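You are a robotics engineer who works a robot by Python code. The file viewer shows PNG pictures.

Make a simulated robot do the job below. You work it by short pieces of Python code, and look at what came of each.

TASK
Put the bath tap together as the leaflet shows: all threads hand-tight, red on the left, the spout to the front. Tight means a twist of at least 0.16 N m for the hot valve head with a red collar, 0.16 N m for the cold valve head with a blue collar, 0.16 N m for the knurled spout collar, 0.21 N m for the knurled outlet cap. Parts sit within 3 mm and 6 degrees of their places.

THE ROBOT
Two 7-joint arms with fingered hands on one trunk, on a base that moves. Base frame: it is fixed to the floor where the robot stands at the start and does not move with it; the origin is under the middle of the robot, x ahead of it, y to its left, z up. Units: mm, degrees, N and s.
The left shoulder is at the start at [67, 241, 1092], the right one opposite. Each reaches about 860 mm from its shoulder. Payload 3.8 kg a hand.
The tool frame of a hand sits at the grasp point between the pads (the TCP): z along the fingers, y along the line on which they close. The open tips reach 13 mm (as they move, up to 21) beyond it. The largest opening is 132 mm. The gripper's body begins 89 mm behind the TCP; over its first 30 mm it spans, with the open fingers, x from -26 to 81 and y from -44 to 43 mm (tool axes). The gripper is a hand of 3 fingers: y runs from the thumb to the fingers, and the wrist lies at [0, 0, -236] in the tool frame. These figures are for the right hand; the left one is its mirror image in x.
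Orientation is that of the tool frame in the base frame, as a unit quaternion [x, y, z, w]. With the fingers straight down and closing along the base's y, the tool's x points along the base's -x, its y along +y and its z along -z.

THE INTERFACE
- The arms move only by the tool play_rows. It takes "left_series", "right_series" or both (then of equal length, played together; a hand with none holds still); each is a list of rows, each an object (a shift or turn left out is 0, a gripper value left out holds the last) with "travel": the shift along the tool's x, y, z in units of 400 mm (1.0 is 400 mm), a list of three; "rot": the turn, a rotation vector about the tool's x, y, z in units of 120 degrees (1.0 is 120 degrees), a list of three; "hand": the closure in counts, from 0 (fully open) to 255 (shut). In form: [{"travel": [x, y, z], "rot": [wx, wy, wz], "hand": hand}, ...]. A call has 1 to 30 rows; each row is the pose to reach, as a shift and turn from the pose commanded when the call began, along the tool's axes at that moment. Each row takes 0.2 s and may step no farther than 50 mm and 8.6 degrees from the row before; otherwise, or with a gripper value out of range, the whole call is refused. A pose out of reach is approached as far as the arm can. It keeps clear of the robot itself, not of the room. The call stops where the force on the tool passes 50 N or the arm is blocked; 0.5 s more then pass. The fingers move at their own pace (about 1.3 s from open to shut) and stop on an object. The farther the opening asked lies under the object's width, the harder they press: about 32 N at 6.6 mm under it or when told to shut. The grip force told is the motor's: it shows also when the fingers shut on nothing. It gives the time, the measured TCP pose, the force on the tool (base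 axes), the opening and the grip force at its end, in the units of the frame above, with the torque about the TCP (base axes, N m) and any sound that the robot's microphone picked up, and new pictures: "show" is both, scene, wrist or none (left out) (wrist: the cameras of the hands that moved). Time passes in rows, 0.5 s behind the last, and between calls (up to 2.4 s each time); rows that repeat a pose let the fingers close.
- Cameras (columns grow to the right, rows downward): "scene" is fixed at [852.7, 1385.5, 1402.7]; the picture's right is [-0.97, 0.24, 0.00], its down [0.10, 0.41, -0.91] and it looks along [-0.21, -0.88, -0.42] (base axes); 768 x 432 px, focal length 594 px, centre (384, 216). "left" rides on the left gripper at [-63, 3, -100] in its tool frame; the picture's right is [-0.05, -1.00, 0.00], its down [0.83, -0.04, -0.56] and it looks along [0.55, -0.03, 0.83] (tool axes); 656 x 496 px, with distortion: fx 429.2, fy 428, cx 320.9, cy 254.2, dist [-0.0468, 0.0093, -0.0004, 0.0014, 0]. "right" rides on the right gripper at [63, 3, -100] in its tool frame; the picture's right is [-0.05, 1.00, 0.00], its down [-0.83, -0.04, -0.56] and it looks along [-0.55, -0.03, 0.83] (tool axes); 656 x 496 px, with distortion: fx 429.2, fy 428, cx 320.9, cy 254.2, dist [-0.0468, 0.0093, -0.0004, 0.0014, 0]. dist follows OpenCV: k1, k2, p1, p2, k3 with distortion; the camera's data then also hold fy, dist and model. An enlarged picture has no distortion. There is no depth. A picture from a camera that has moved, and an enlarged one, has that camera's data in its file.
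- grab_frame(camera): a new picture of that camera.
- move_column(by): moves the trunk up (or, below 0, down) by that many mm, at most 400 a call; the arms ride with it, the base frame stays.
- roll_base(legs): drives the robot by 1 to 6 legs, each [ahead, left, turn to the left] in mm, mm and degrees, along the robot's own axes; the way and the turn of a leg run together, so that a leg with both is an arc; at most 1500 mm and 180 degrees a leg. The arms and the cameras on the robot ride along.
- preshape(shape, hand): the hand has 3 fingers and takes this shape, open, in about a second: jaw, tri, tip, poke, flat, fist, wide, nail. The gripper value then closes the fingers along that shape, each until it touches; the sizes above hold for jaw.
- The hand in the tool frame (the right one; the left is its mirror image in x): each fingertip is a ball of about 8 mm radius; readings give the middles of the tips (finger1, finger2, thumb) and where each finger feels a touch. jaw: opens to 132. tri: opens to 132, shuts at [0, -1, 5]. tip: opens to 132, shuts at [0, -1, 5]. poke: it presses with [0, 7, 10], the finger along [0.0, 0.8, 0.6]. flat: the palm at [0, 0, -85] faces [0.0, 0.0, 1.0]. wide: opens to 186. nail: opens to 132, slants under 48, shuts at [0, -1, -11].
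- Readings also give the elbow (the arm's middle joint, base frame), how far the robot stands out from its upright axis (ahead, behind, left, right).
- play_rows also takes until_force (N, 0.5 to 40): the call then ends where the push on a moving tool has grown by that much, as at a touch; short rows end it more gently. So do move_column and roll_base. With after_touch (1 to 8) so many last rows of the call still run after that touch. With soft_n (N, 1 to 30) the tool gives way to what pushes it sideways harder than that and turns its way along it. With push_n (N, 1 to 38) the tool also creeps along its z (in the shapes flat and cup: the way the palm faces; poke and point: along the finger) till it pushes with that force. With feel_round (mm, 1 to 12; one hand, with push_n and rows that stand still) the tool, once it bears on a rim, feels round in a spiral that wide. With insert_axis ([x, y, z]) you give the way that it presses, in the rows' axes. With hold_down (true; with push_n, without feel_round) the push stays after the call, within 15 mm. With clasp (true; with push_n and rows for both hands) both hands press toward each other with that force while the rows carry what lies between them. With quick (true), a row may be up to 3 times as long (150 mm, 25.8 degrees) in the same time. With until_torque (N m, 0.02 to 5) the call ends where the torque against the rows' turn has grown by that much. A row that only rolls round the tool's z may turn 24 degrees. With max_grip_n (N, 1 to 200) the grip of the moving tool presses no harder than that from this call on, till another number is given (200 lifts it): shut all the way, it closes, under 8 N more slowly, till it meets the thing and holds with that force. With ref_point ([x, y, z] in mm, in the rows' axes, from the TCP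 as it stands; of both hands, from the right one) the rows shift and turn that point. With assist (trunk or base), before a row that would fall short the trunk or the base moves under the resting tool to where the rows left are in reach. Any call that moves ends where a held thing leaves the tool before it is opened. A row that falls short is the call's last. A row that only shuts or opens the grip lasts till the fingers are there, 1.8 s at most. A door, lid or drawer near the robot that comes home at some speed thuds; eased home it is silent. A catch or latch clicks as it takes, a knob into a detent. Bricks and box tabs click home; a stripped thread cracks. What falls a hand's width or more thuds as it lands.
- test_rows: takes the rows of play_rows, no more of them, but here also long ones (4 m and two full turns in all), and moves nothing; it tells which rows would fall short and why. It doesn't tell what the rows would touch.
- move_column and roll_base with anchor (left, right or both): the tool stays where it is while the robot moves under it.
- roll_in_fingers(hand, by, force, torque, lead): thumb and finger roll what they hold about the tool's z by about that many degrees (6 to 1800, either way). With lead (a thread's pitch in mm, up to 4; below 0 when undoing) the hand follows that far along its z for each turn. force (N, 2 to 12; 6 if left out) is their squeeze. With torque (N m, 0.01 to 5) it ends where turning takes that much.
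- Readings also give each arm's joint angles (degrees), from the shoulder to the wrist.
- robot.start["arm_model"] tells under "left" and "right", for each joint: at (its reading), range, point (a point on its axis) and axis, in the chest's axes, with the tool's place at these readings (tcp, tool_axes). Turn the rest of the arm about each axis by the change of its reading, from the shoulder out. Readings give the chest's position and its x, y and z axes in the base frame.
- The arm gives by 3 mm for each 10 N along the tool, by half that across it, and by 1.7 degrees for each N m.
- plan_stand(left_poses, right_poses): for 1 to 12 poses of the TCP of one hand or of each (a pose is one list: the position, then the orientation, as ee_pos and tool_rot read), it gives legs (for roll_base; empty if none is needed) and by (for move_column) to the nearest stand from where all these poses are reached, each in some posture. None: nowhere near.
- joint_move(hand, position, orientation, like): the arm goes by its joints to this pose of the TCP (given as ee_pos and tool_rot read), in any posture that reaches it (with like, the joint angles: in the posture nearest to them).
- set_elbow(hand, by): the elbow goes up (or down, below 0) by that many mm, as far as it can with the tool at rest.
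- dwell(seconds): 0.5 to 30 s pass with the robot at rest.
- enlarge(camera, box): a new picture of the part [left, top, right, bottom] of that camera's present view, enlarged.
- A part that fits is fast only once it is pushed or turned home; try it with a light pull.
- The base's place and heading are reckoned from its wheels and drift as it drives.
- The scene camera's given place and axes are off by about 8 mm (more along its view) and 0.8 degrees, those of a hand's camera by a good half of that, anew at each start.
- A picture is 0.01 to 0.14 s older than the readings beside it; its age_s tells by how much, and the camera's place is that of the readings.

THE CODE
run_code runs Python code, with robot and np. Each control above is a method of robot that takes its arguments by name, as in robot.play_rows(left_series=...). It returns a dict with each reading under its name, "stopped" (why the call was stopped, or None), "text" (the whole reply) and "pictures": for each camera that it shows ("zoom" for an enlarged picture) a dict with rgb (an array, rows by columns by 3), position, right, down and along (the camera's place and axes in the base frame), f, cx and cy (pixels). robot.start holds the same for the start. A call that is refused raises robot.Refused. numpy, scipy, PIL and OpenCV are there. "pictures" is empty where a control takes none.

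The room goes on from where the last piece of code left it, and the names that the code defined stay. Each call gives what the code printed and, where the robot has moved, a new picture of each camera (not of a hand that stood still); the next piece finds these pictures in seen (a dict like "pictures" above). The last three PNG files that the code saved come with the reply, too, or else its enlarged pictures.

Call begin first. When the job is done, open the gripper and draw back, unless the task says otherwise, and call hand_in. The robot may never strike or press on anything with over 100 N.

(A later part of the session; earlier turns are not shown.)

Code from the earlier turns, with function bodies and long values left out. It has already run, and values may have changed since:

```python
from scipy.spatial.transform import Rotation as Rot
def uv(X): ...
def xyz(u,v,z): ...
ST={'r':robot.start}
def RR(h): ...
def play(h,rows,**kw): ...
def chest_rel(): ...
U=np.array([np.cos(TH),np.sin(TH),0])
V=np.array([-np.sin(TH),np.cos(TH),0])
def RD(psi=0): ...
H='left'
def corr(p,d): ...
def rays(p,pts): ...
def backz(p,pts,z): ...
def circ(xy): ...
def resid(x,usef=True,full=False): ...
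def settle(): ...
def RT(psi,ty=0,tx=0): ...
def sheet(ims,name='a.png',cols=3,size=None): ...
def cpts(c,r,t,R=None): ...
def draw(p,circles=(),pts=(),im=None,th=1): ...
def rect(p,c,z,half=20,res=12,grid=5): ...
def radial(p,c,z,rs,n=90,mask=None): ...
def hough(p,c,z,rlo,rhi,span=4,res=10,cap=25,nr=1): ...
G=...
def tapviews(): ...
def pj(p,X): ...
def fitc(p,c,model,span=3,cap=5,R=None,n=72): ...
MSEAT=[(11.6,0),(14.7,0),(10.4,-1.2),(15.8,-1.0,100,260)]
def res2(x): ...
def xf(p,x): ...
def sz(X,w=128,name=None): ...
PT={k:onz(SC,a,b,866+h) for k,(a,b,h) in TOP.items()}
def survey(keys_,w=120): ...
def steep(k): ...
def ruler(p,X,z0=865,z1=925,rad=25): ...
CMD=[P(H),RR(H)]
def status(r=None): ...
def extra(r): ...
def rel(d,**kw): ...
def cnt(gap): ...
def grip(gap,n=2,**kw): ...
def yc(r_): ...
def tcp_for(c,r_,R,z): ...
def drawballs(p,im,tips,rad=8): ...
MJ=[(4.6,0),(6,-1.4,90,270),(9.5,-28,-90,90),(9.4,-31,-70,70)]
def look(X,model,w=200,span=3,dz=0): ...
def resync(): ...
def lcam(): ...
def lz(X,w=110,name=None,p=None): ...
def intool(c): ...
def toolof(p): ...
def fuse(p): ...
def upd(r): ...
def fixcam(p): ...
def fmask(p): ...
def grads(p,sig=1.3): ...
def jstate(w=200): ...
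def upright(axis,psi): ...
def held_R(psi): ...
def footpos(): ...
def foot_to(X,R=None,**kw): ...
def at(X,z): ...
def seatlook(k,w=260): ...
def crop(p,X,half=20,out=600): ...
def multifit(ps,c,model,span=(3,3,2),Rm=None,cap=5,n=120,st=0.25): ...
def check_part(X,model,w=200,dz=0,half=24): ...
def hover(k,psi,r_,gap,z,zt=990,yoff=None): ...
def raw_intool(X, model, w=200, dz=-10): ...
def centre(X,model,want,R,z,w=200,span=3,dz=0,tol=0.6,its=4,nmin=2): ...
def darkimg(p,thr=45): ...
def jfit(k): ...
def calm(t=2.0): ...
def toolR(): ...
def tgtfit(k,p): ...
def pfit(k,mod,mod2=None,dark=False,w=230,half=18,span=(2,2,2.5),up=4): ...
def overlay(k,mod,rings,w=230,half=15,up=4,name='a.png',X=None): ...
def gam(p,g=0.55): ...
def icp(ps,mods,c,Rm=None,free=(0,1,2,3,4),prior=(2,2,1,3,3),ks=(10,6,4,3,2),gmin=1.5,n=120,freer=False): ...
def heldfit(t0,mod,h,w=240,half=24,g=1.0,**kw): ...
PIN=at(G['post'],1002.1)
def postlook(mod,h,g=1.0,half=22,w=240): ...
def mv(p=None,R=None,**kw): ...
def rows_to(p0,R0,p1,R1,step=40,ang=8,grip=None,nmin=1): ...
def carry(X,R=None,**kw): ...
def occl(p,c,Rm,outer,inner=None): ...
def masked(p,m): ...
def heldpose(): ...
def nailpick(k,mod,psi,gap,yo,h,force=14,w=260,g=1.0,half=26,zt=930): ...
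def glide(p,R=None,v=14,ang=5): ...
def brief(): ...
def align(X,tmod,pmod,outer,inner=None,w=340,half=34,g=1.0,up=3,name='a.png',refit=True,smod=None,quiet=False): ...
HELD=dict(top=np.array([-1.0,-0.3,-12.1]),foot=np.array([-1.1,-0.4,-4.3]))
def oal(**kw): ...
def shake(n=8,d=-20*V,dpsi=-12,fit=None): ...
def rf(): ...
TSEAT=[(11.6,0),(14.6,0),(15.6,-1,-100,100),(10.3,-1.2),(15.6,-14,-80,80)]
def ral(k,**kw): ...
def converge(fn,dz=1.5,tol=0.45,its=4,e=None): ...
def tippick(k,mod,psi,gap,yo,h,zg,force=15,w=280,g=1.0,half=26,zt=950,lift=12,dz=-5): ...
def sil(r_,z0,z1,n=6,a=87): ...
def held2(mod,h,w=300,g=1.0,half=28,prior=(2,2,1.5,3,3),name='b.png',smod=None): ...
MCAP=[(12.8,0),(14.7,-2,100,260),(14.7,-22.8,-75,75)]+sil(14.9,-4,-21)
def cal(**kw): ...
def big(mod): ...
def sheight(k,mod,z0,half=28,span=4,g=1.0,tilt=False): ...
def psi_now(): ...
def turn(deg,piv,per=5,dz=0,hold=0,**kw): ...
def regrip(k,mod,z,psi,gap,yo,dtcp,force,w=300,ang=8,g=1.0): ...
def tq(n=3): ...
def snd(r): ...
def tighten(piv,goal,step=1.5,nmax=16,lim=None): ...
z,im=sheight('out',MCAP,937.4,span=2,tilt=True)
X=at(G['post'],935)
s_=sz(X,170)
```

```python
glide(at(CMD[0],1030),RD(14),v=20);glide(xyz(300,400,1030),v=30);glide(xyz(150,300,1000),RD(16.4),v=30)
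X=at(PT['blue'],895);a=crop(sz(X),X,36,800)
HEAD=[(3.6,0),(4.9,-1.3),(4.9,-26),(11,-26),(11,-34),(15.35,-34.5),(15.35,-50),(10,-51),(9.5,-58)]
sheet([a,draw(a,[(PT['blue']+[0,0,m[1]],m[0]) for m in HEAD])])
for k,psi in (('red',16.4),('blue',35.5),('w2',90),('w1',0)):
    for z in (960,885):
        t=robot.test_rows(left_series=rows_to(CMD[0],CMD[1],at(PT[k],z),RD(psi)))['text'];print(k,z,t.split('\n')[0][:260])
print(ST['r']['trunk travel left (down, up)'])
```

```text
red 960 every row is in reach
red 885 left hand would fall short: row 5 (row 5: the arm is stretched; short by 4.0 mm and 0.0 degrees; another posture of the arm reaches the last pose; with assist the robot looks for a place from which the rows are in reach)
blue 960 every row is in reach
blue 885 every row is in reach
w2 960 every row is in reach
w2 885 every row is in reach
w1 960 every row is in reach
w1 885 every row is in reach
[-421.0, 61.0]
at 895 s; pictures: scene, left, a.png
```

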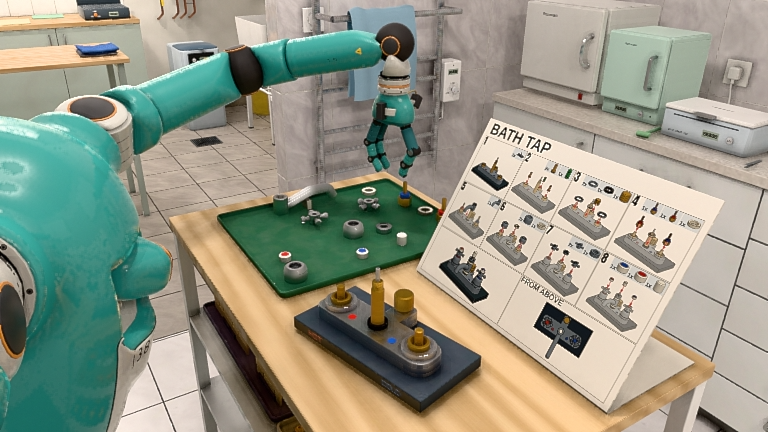

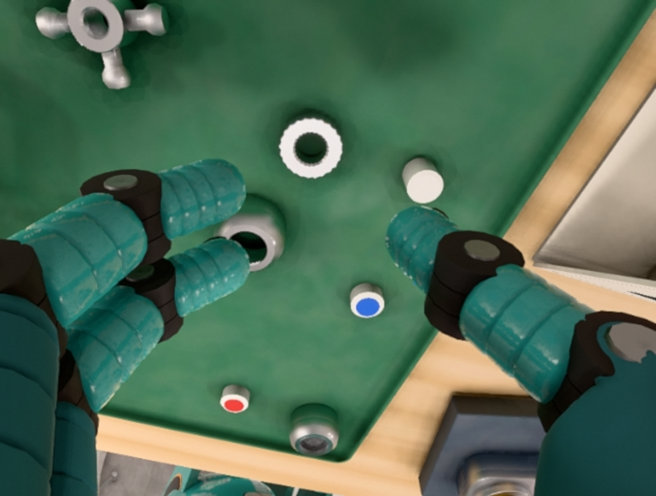

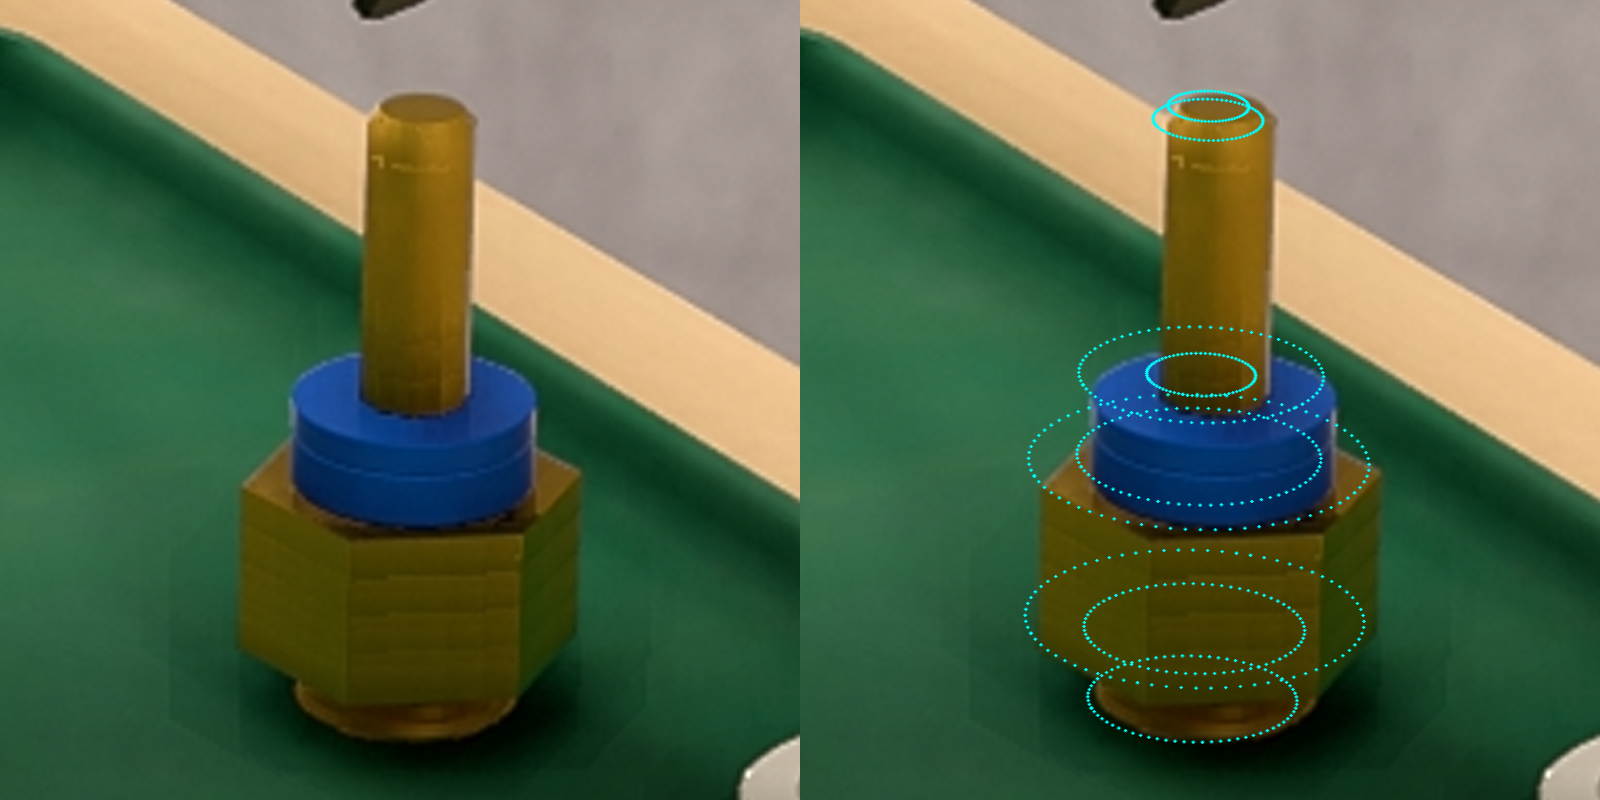

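```python
r=upd(robot.move_column(by=-50));print(status(),chest_rel(),r['stopped']);resync();calm(1)
MHEAD=[(3.7,0),(11,-28,-150,150),(11,-36,-80,80)]
R=RD(16.4);grip(38,1)
glide(at(PT['red'],945)-R.apply([0,1,0]),R,v=20);calm(1.5);print(status(),ST['r']['left_joint angles'],chest_rel())
print(robot.test_rows(left_series=rows_to(CMD[0],CMD[1],at(CMD[0],884),R))['text'].split('\n')[0])
c,sc,p=look(PT['red'],MHEAD,240,dz=-25);print(uv(c),sc,intool(c))
def hexov(c,ang,dz=-36): return [np.array(c)+[0,0,dz]+15.35*(np.cos(np.radians(ang+60*i))*U+np.sin(np.radians(ang+60*i))*V) for i in range(6)]
sheet([draw(p,[(c+[0,0,m[1]],m[0]) for m in MHEAD],hexov(c,16.4))])
```

```text
tcp [150.82 299.9  949.7 ] F [ 0.5  0.6 -0.3] T [-0.01 -0.03 -0.02] gap 37.6 grip 0.1  (array([  41.85,   -0.67, 1071.5 ]), np.float64(26.994180604941775)) None
tcp [ 44.9  334.08 944.5 ] F [-0.2 -0.1  1. ] T [-0.02  0.03  0.  ] gap 39.2 grip 0.0  [115.8, 53.3, -60.9, 31.1, -100.0, 103.3, -49.9] (array([  43.86,   -0.89, 1065.2 ]), np.float64(27.677867708436757))
every row is in reach
[ 44.86 334.28 923.33] 0.7585347279625704 [ 0.28 -0.26 21.2 ]
at 901 s; pictures: scene, right, left, a.png
```

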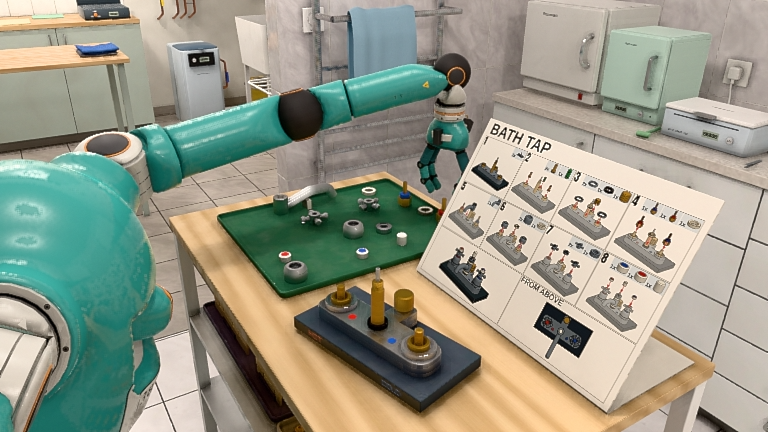

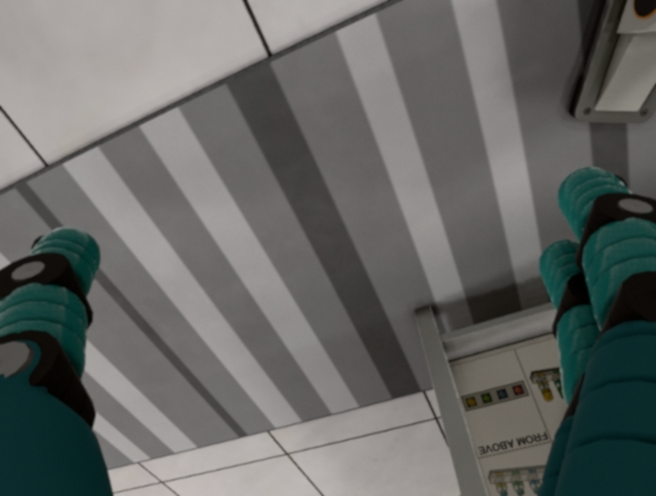

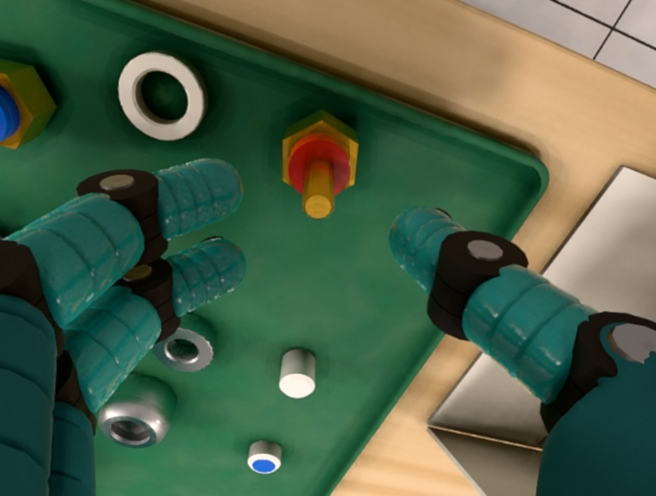

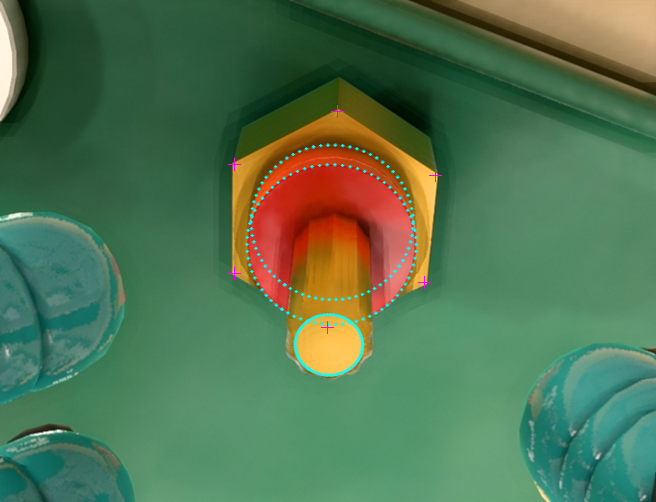

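```python
print(status())
```

```text
tcp [ 44.9  334.08 944.5 ] F [-0.2 -0.1  1. ] T [-0.02  0.03  0.  ] gap 39.2 grip 0.0
at 901 s; pictures: none, as the robot has not moved
```

```python
print(MHEAD,TSEAT,MSEAT,MJ)
X=xyz(44.86,334.28,923.3)
c,sc,p=look(X,MHEAD,260,3,-25)
print(uv(c),sc,intool(c))
sheet([draw(crop(p,c-[0,0,28],45),[(c+[0,0,m[1]],m[0]) for m in MHEAD]), crop(sz(c-[0,0,28]),c-[0,0,28],45)],'a.png')
```

```text
[(3.7, 0), (11, -28, -150, 150), (11, -36, -80, 80)] [(11.6, 0), (14.6, 0), (15.6, -1, -100, 100), (10.3, -1.2), (15.6, -14, -80, 80)] [(11.6, 0), (14.7, 0), (10.4, -1.2), (15.8, -1.0, 100, 260)] [(4.6, 0), (6, -1.4, 90, 270), (9.5, -28, -90, 90), (9.4, -31, -70, 70)]
[ 44.89 334.27 923.3 ] 0.7573288933369771 [ 0.31 -0.25 21.22]
at 901 s; pictures: a.png
```

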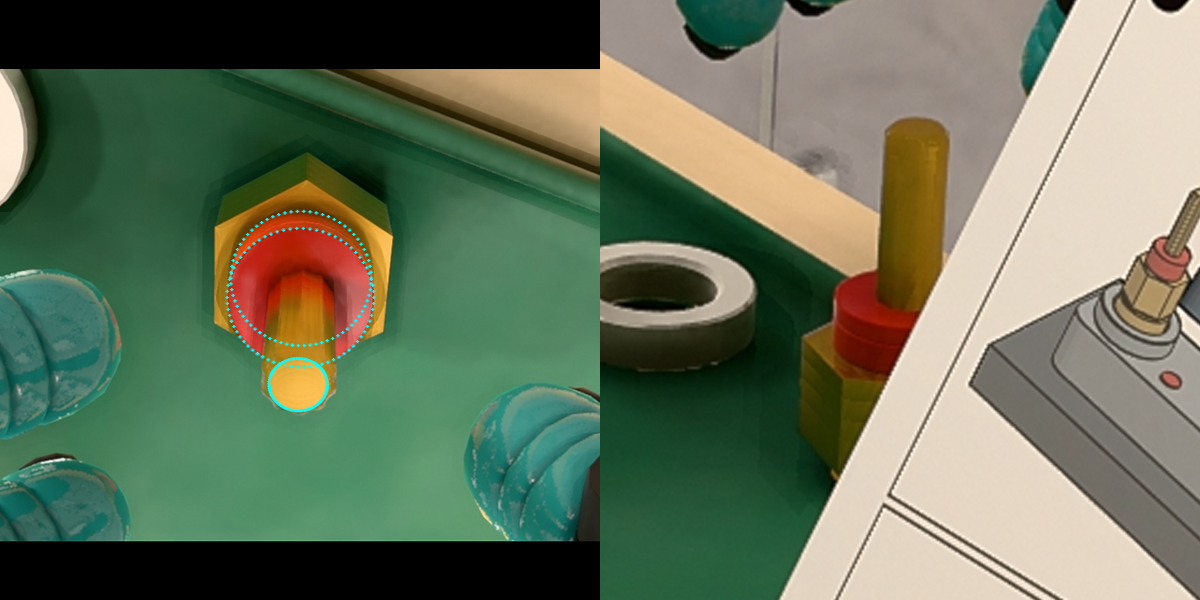

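```python
R=RD(16.4);PT['red']=c
mv(at(c,925)-R.apply([0,1,0]),R,step=5)
r=mv(at(c,885.5)-R.apply([0,1,0]),R,step=4,until_force=3);print(status(),r['stopped']);calm(1.5)
c,sc,p=look(PT['red'],MHEAD,380,3,-25)
print(uv(c),sc,intool(c));brief()
sheet([draw(crop(p,c-[0,0,28],45),[(c+[0,0,m[1]],m[0]) for m in MHEAD]), crop(sz(c-[0,0,28]),c-[0,0,28],45)],'a.png')
```

```text
tcp [ 45.11 336.01 885.2 ] F [-0.1 -0.4 -0.4] T [ 0.01 -0.02  0.01] gap 39.2 grip 0.0  None
[ 44.34 334.7  923.3 ] 0.6299915813753929 [ -0.39   1.4  -37.83]
t 907 gap 39.2 grip 0.1 [[-12.8, 27.2, 5.1], [11.5, 26.5, 4.6], [0.3, -28.5, 3.3]] None
at 907 s; pictures: scene, left, a.png
```

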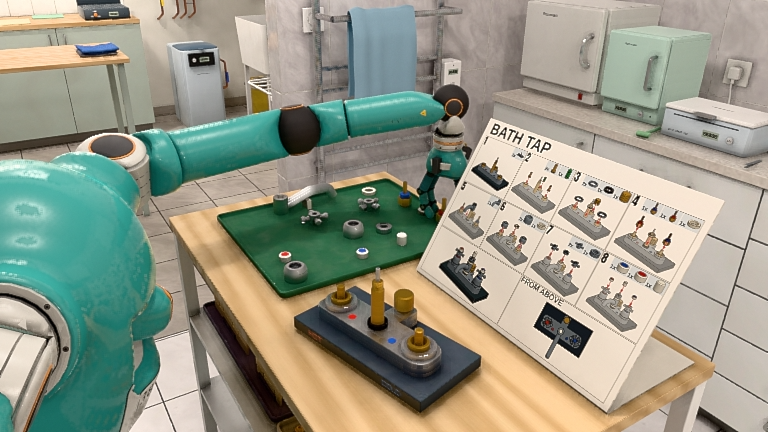

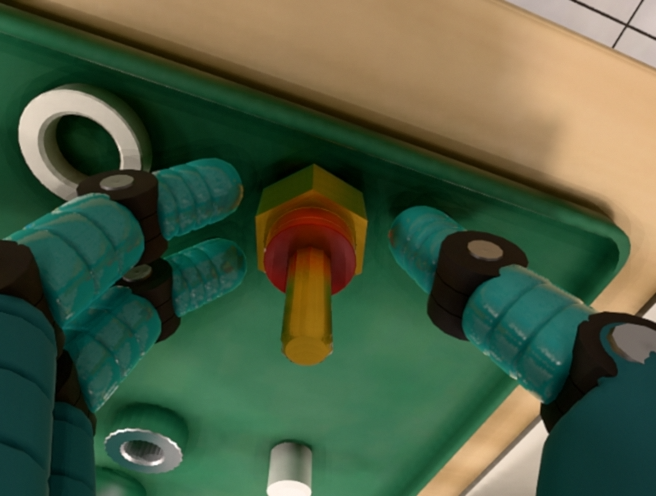

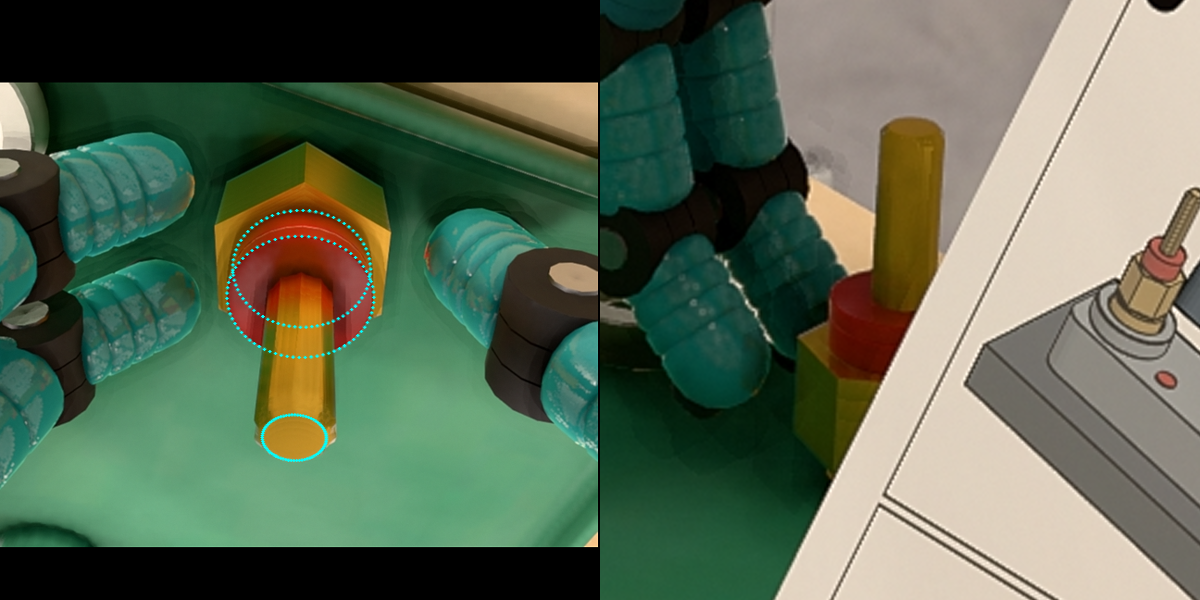

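```python
t0=intool(c)
r=play(H,[{'hand':255}]*3,max_grip_n=18);print(status());brief()
r=rel([0,0,12],step=3);print(status());brief()
top,foot,im,ov=heldfit(t0,MHEAD,58,w=380,half=45,prior=(2,2,0.4,3,3))
HELD.update(top=top,foot=foot)
tp,Rm=heldpose()
sheet([im,draw(crop(sz(tp-[0,0,28]),tp-[0,0,28],45),ov)],'a.png')
```

```text
tcp [ 44.98 335.95 885.  ] F [ 0.4  0.1 -0.8] T [ 0.03 -0.02  0.01] gap 23.4 grip 14.5 
t 908 gap 23.4 grip 14.5 [[-12.0, 19.3, 5.4], [12.2, 20.4, 4.1], [-0.1, -18.4, 3.1]] [[-8.4, 15.8, 4.7], [7.8, 15.8, 4.4], [0.7, -10.4, 3.5]]
tcp [ 43.46 336.76 898.6 ] F [-0.1 -1.1 -0.7] T [-0.04  0.01  0.  ] gap 22.5 grip 18.1 
t 910 gap 22.5 grip 18.1 [[-12.0, 19.3, 5.4], [12.2, 20.4, 4.1], [-0.1, -16.6, 3.6]] [[-8.0, 15.9, 4.6], [7.8, 16.1, 4.0], [0.8, -10.9, 3.6]]
held top [ -1.49   2.95 -38.6 ] foot [ 0.06  2.06 19.37] lean 1.8 rms 0.50 found 0.96
at 910 s; pictures: scene, left, a.png
```

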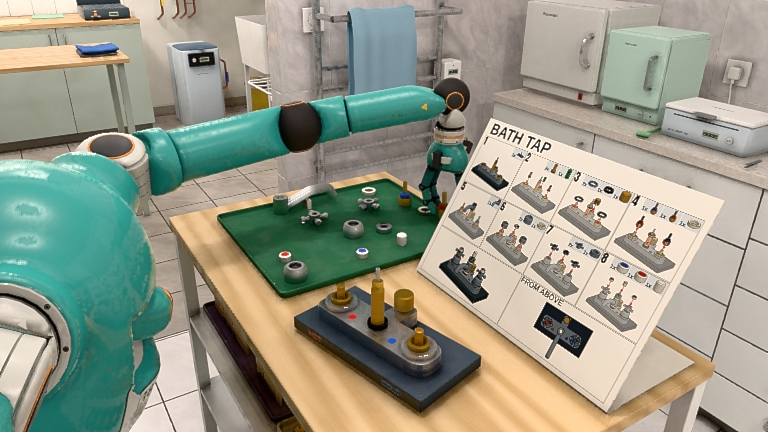

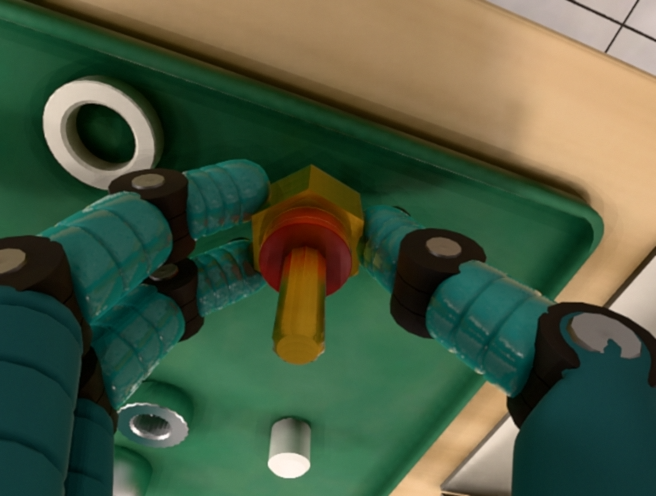

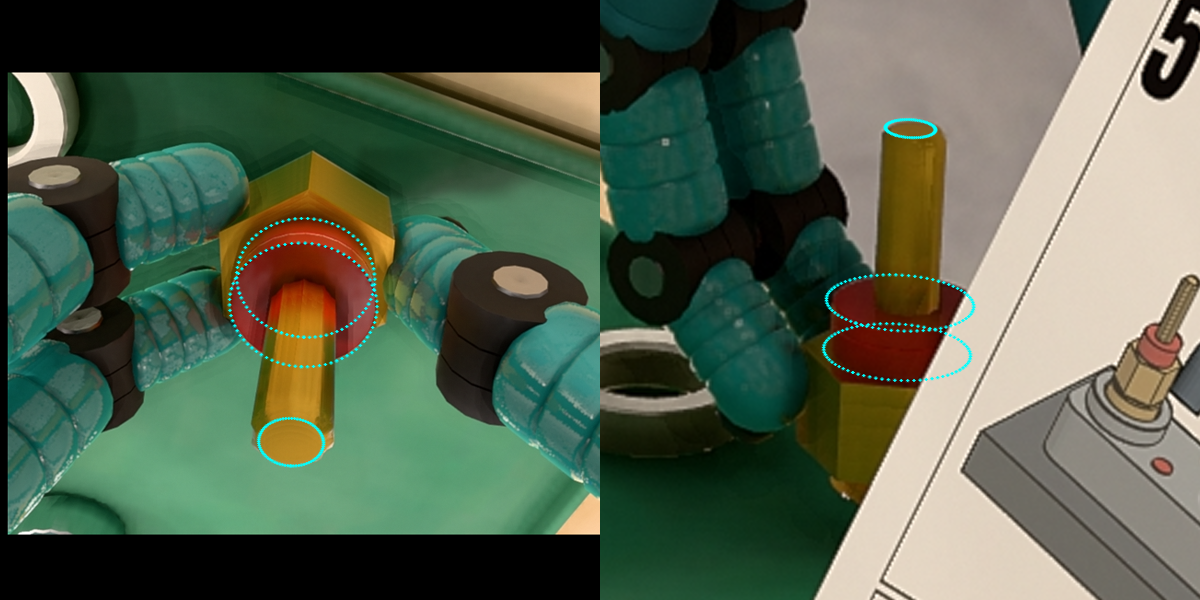

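```python
def ff():
    return heldfit(HELD['top'],MHEAD,58,w=380,half=45,prior=(2,2,0.4,3,3))
shake(6,d=25*U,dpsi=-12,fit=ff)
print(status(),footpos()[2])
```

```text
t 911 gap 22.5 grip 17.8 [[-12.0, 19.3, 5.4], [12.2, 20.4, 4.1], [-0.1, -16.6, 3.6]] [[-7.7, 15.3, 5.2], [7.8, 16.8, 4.0], [-0.1, -11.4, 4.0]]
t 913 gap 22.5 grip 17.8 [[-12.0, 19.3, 5.4], [12.2, 20.4, 4.1], [-0.1, -16.6, 3.6]] [[-8.2, 15.8, 4.3], [8.0, 16.7, 3.8], [-0.1, -10.6, 3.9]]
held top [ -1.37   2.95 -38.5 ] foot [-0.18  2.04 19.48] lean 1.5 rms 0.49 found 0.96
t 914 gap 22.5 grip 18.0 [[-12.0, 19.3, 5.4], [12.2, 20.4, 4.1], [-0.1, -16.6, 3.6]] [[-7.1, 16.5, 4.8], [8.4, 16.2, 4.3], [0.1, -11.1, 4.4]]
t 915 gap 22.9 grip 17.9 [[-11.6, 19.1, 5.1], [12.2, 20.4, 4.1], [-0.1, -16.6, 3.6]] [[-7.9, 16.2, 4.1], [8.0, 15.0, 3.6], [-0.4, -11.2, 4.8]]
held top [ -0.9    2.54 -38.58] foot [-0.09  1.98 19.42] lean 1.0 rms 0.52 found 0.95
t 916 gap 22.9 grip 17.6 [[-11.6, 19.1, 5.1], [12.2, 20.4, 4.1], [-0.1, -16.6, 3.6]] [[-7.5, 15.4, 3.7], [8.1, 15.1, 4.0], [0.0, -11.4, 4.1]]
t 917 gap 23.0 grip 17.8 [[-11.6, 18.7, 3.5], [12.2, 20.4, 4.1], [-0.1, -16.6, 3.6]] [[-8.6, 15.4, 4.4], [8.0, 14.5, 3.9], [0.5, -10.0, 3.5]]
held top [ -0.94   2.5  -38.62] foot [-0.09  1.97 19.37] lean 1.0 rms 0.53 found 0.94
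tcp [ 42.94 338.4  898.3 ] F [-0.5 -0.4 -0.5] T [0.01 0.   0.  ] gap 23.0 grip 17.8  878.8254697336105
at 917 s; pictures: scene, 1870_zoom.png, 1876_zoom.png, 1882_zoom.png
```

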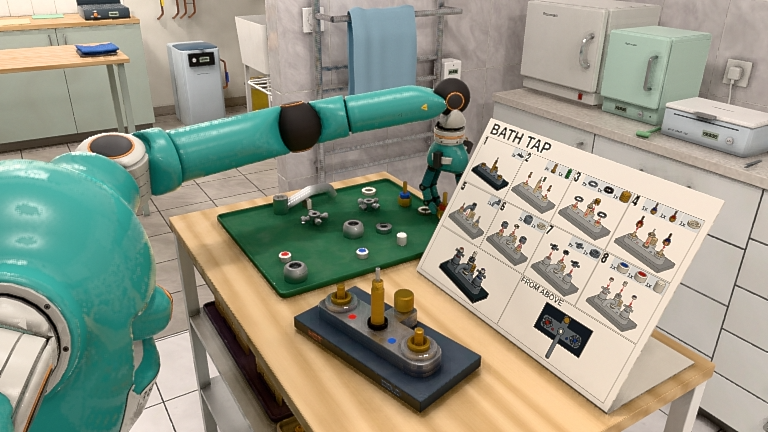

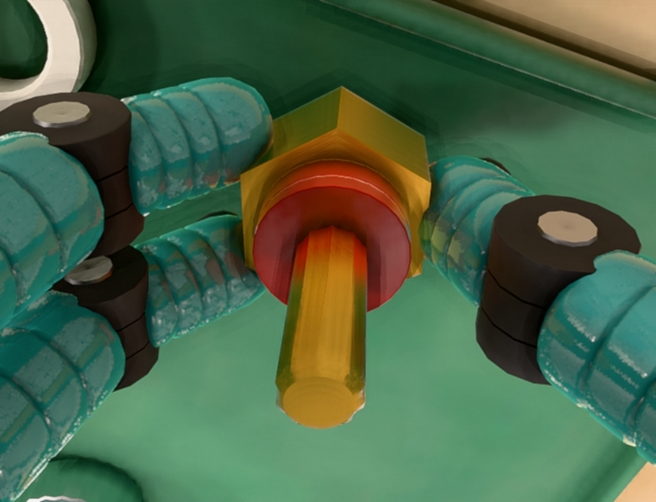

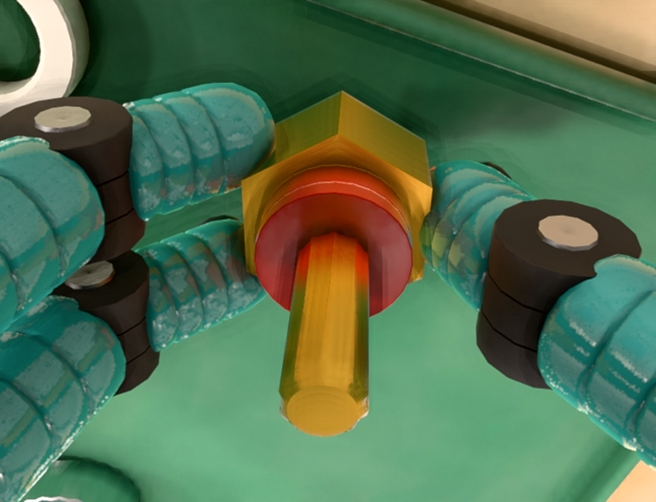

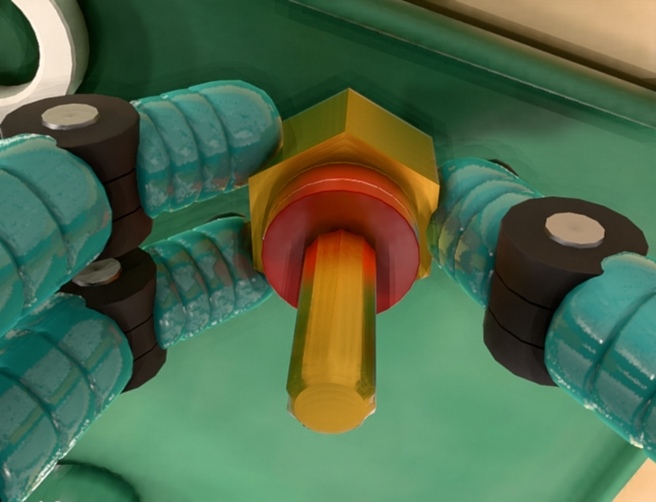

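```python
top,foot,im,ov=ff();HELD.update(top=top,foot=foot)
carry(xyz(44,336,903),v=10)
carry(xyz(200,336,903),RD(10),v=14);brief()
carry(xyz(330,420,903),RD(10),v=14);brief()
r=robot.move_column(by=50);upd(r);print(r['stopped']);resync();calm(2);print(status());brief()
top,foot,im,ov=ff();HELD.update(top=top,foot=foot)
print(uv(footpos()));print(ST['r']['text'])
```

```text
held top [ -0.97   2.49 -38.65] foot [-0.07  1.95 19.35] lean 1.0 rms 0.51 found 0.94
t 922 gap 23.0 grip 18.3 [[-11.6, 18.7, 3.5], [12.2, 20.4, 4.1], [-0.1, -16.6, 3.6]] [[-8.3, 15.6, 4.2], [8.3, 15.2, 4.3], [-0.4, -11.1, 3.7]]
t 926 gap 23.0 grip 18.1 [[-11.6, 18.7, 3.5], [12.2, 20.4, 4.1], [-0.2, -17.9, 4.2]] [[-7.9, 15.7, 3.5], [8.1, 14.9, 3.8], [0.1, -12.5, 3.8]]
None
tcp [328.07 423.65 972.3 ] F [-0.3 -0.1 -1.1] T [ 0.01 -0.02 -0.02] gap 22.5 grip 18.2 
t 930 gap 22.5 grip 18.2 [[-11.6, 18.7, 3.5], [12.0, 18.9, 4.3], [-0.2, -17.9, 4.2]] [[-8.4, 16.1, 4.2], [8.1, 14.8, 4.0], [-0.2, -12.6, 3.7]]
held top [ -1.65   1.02 -38.5 ] foot [-0.06  1.85 19.47] lean 1.8 rms 0.48 found 0.94
[328.64 421.56 952.45]
clock: 929.5
left_ee_pos: [723.3, 513.5, 972.3]
left_tool_rot: [0.97, 0.243, 0.0, -0.002]
left_force: [-0.3, -0.1, -1.1]
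left_mean force: [-0.01, 0.06, -0.92]
left_wrist_torque: [0.01, -0.02, -0.02]
left_finger_gap: 22.5
left_finger_force: 18.2
left_shape: tip
left_fingertips: [[-11.6, 18.7, 3.5], [12.0, 18.9, 4.3], [-0.2, -17.9, 4.2]]
left_touch: [[-8.4, 16.1, 4.2], [8.1, 14.8, 4.0], [-0.2, -12.6, 3.7]]
left_joint angles: [89.6, 65.0, -44.3, 115.2, -84.5, 107.4, 10.6]
left_elbow: [837.3, 251.8, 1114.9]
right_ee_pos: [1186.0, 1135.7, 498.5]
right_tool_rot: [1.0, -0.017, -0.002, -0.001]
right_force: [-0.1, 1.3, 1.0]
right_mean force: [0.19, 0.01, 0.03]
right_wrist_torque: [0.02, -0.03, 0.02]
right_finger_gap: 132.0
right_finger_force: 0.1
right_shape: jaw
right_fingertips: [[12.2, 74.2, 5.5], [-12.2, 74.3, 6.0], [0.1, -76.0, 4.0]]
right_joint angles: [-7.7, 75.4, -61.8, 103.2, -3.5, -25.1, -5.7]
right_elbow: [1199.2, 1235.4, 1017.4]
trunk travel left (down, up): [-416.0, 66.0]
robot x, y, heading: [1173.6, 686.1, 177.9]
stands out: [521.0, 280.0, 518.0, 617.0]
chest position: [1144.7, 687.3, 1118.0]
chest axes: [[-0.9295, 0.0327, -0.3675], [-0.0351, -0.9994, 0.0], [-0.3672, 0.0129, 0.93]]
stops so far: 1
at 930 s; pictures: scene, right, left, 1885_zoom.png, 1895_zoom.png
```

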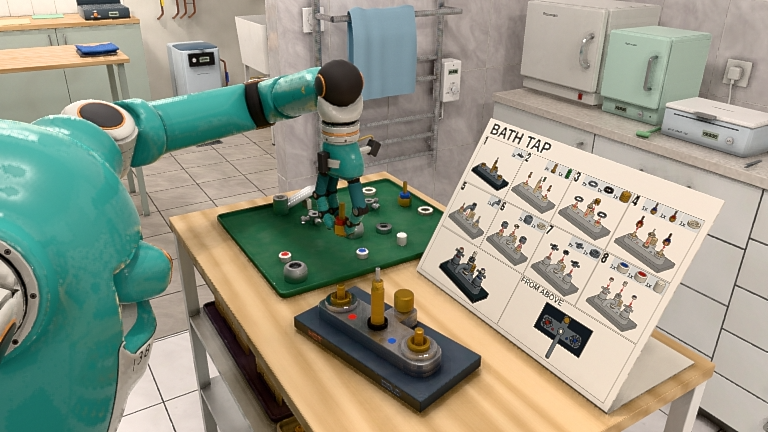

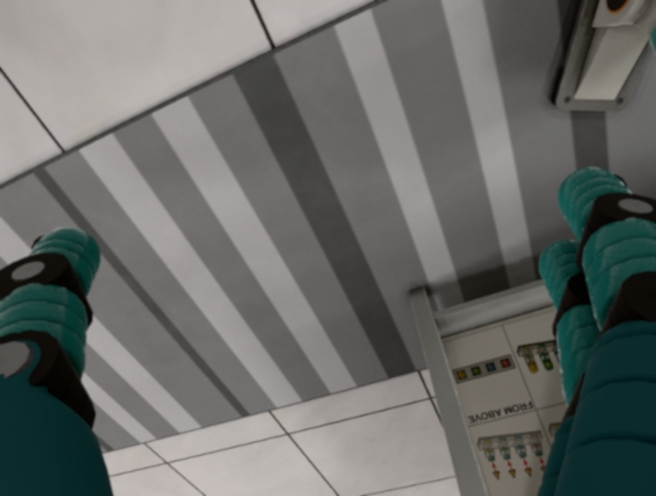

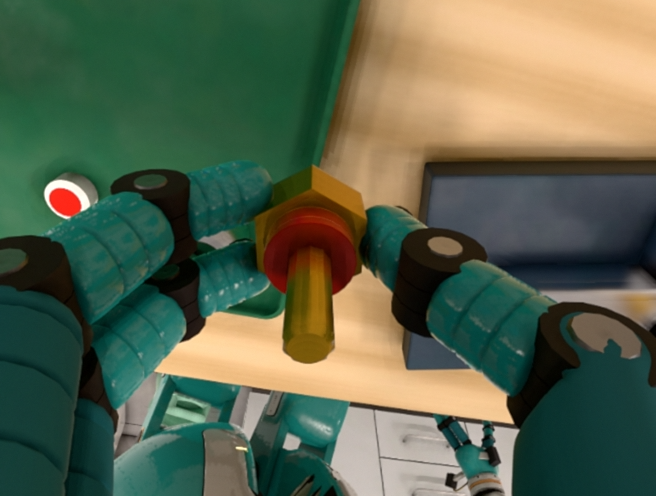

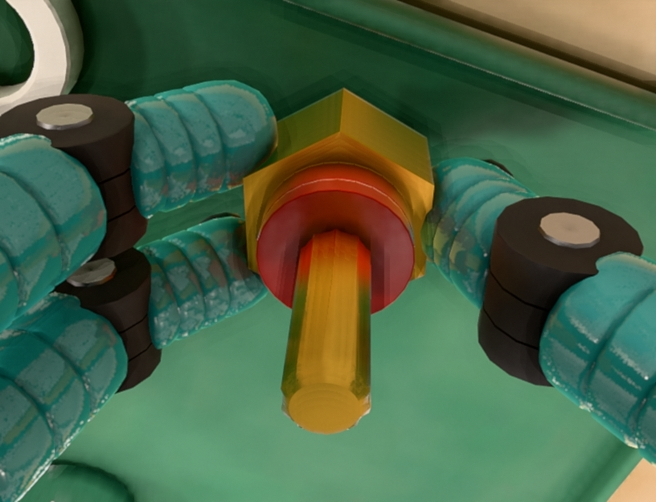

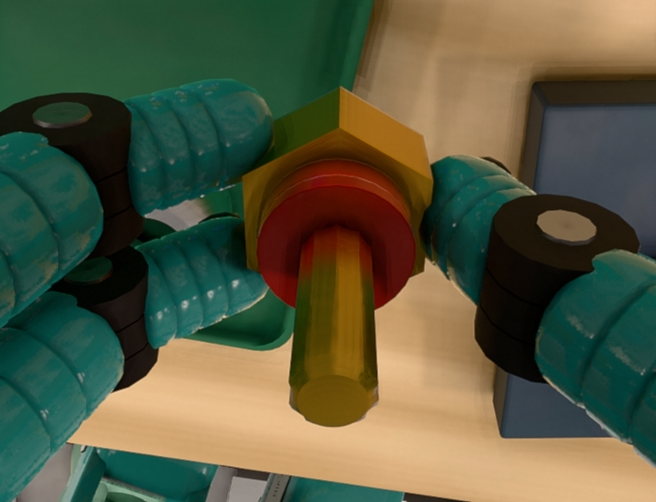

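```python
carry(xyz(398,490,960),held_R(25),v=12);calm(1.5);brief()
top,foot,im,ov=ff();HELD.update(top=top,foot=foot)
tp,Rm=heldpose()
s_=sz(tp-[0,0,35])
ov=[(tp+m[1]*Rm[:,2],m[0],None,Rm) for m in [(3.7,0),(11,-28),(11,-36),(10,-58)]]
s2=sz(CMD[0]+[0,0,30],w=130)
sheet([crop(s_,tp-[0,0,32],36),draw(crop(s_,tp-[0,0,32],36),ov),draw(crop(s2,CMD[0]+[0,0,30],85),[(CMD[0]+[0,0,z_],68) for z_ in (30,45,60)])],'a.png',3)
```

```text
t 934 gap 22.6 grip 17.7 [[-11.6, 18.7, 3.5], [12.0, 18.9, 4.3], [-0.2, -17.9, 4.2]] [[-8.3, 14.4, 3.5], [7.8, 14.6, 4.6], [0.5, -11.7, 4.2]]
held top [ -1.68   1.17 -38.57] foot [ 0.14  1.78 19.4 ] lean 1.9 rms 0.49 found 0.95
at 934 s; pictures: scene, left, a.png
```

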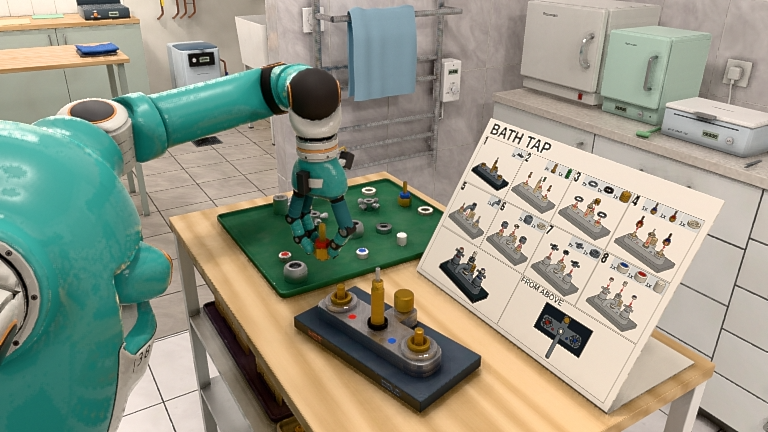

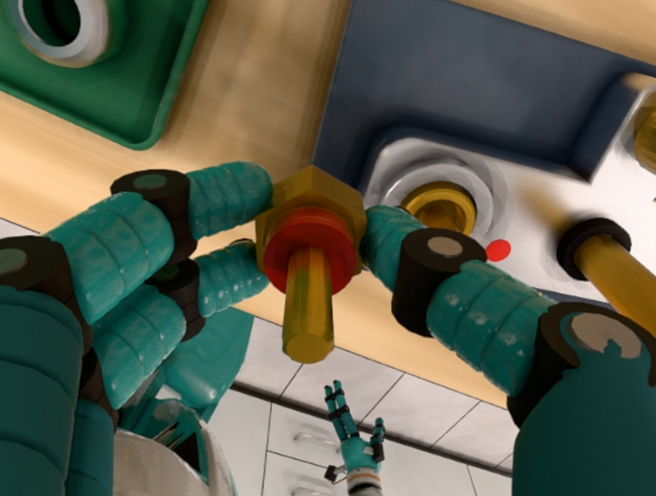

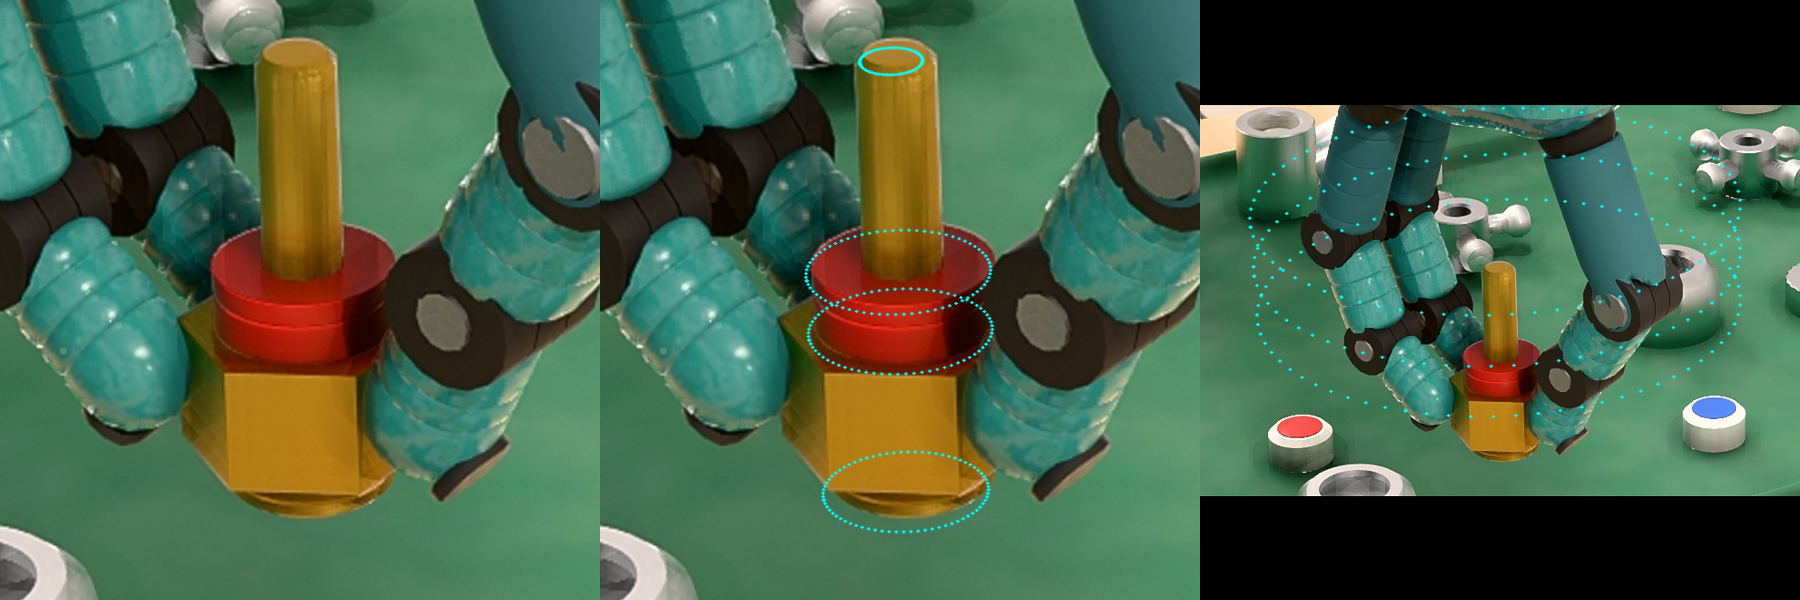

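```python
SHEAD=[(3.7,0),(11,-28,-140,140),(11,-36,-60,60),(10,-56.8,-45,45)]+sil(4.9,-3,-22,8)
t,f=held2(MHEAD,58,w=380,half=40,smod=SHEAD,prior=(2,2,1.5,2,2))
HELD.update(top=t,foot=f)
carry(at(G['hot'],952),held_R(35),v=10);calm(2);brief()
t,f=held2(MHEAD,58,w=380,half=40,smod=SHEAD,prior=(2,2,1.5,2,2))
HELD.update(top=t,foot=f)
HOUT=[(4.9,0),(11,-28),(15.4,-36),(15.4,-52.5),(10,-58)]
def hal(k,**kw): return align(G[k],TSEAT,MHEAD,HOUT,None,w=400,half=42,up=25,smod=SHEAD,**kw)
e=hal('hot');print(e)
```

```text
held2 top [ -2.67   1.16 -39.56] foot [ 0.23  1.68 18.37] world lean [-1.33 -0.85] rms 0.42 found 0.88
t 938 gap 22.6 grip 18.1 [[-11.6, 18.7, 3.5], [12.0, 18.9, 4.3], [-0.2, -17.9, 4.2]] [[-7.4, 14.1, 4.0], [7.9, 15.0, 4.2], [-0.3, -12.0, 3.9]]
held2 top [ -2.44   1.07 -39.3 ] foot [ 0.01  1.62 18.65] world lean [0.6  0.31] rms 0.58 found 0.92
 in hand: shift [0.88 0.11 0.86] rms 0.47 found 0.92
 hand offset by the target [-0.66  0.4   0.  ] rms 0.55 found 0.47
 foot-target: model [-1.87 -1.47 29.13] left [-2.37 -1.24 28.24] both [-2.62 -1.47 28.7 ] rms 0.59 found 0.69
[-2.03 -2.22 28.7 ]
at 938 s; pictures: scene, left, b.png, a.png
```

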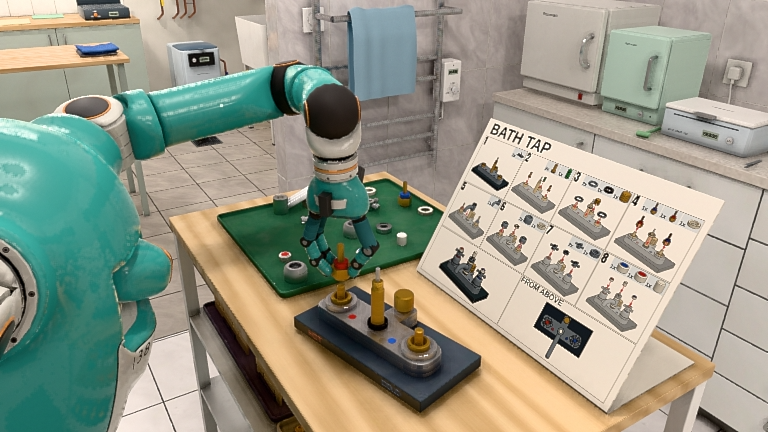

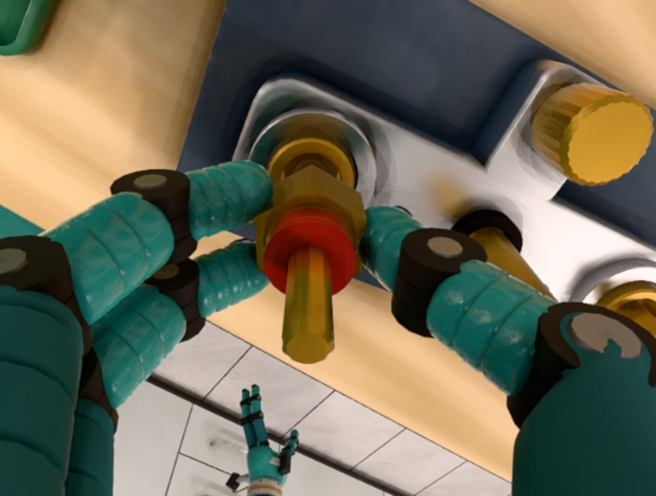

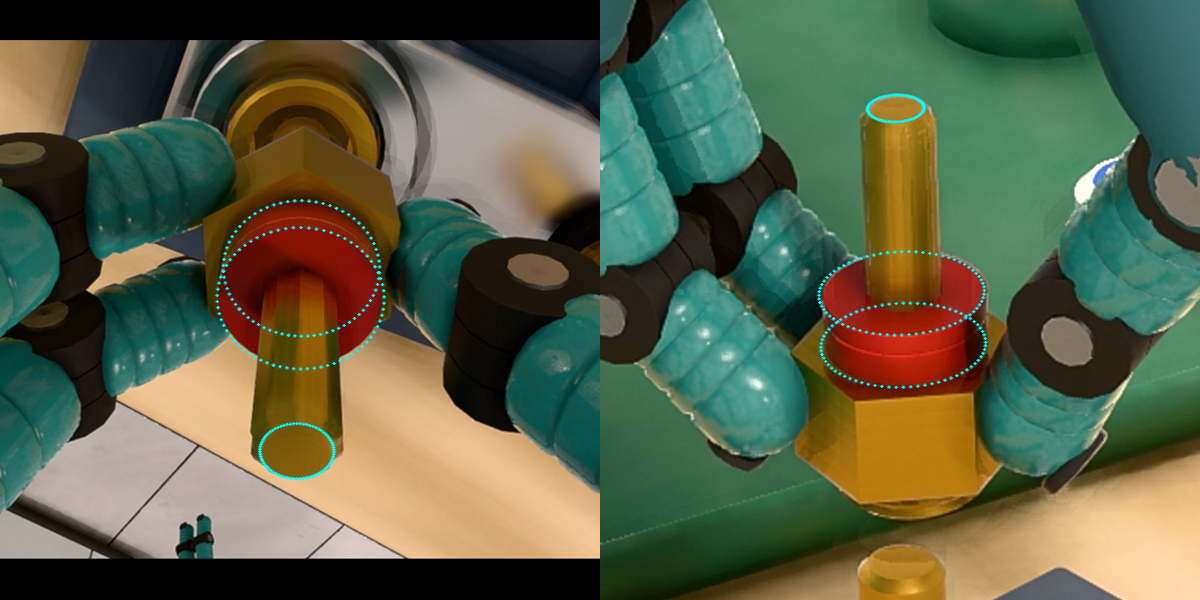

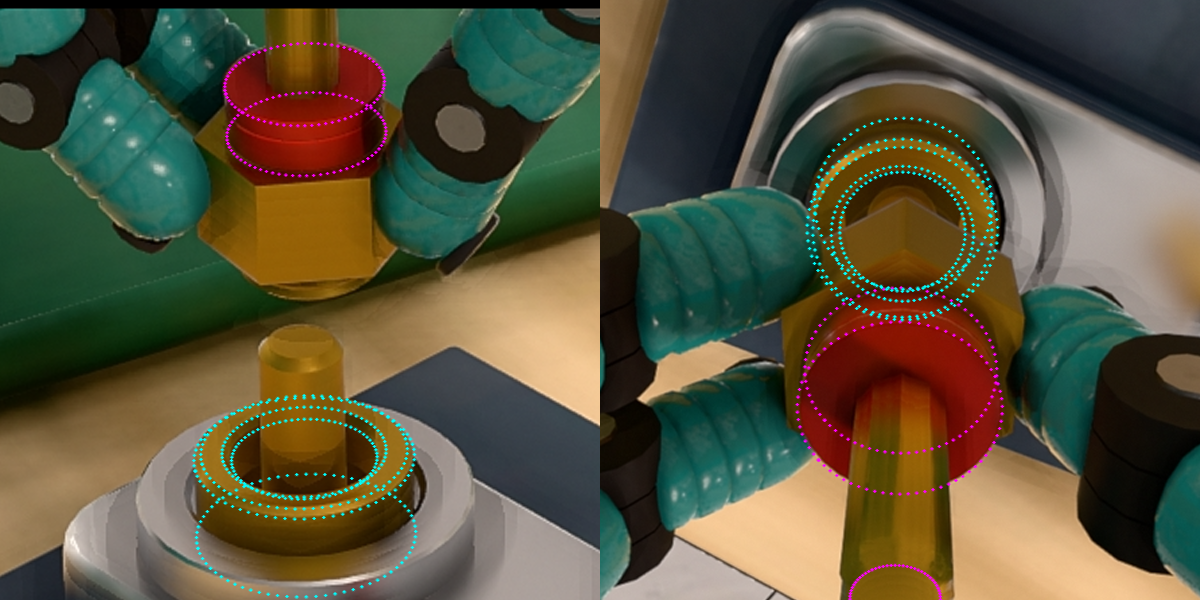

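```python
e=converge(lambda:hal('hot'),dz=20.5,tol=0.4,its=4,e=e)
t,f=held2(MHEAD,58,w=380,half=40,smod=SHEAD,prior=(2,2,1.5,2,2));print(status())
```

```text
in hand: shift [1.05 0.81 0.62] rms 0.50 found 0.92
 hand offset by the target [-0.31  0.18  0.  ] rms 0.51 found 0.49
 foot-target: model [ 0.38  0.17 20.99] left [ 0.23  0.1  20.32] both [-0.02 -0.17 20.79] rms 0.60 found 0.75
held2 top [ -2.12   1.87 -39.37] foot [ 0.02  1.86 18.59] world lean [1.21 0.04] rms 0.52 found 0.95
tcp [399.15 548.74 962.  ] F [-0.6  0.  -0.6] T [0.02 0.02 0.03] gap 22.6 grip 18.0
at 939 s; pictures: scene, left, a.png, b.png
```

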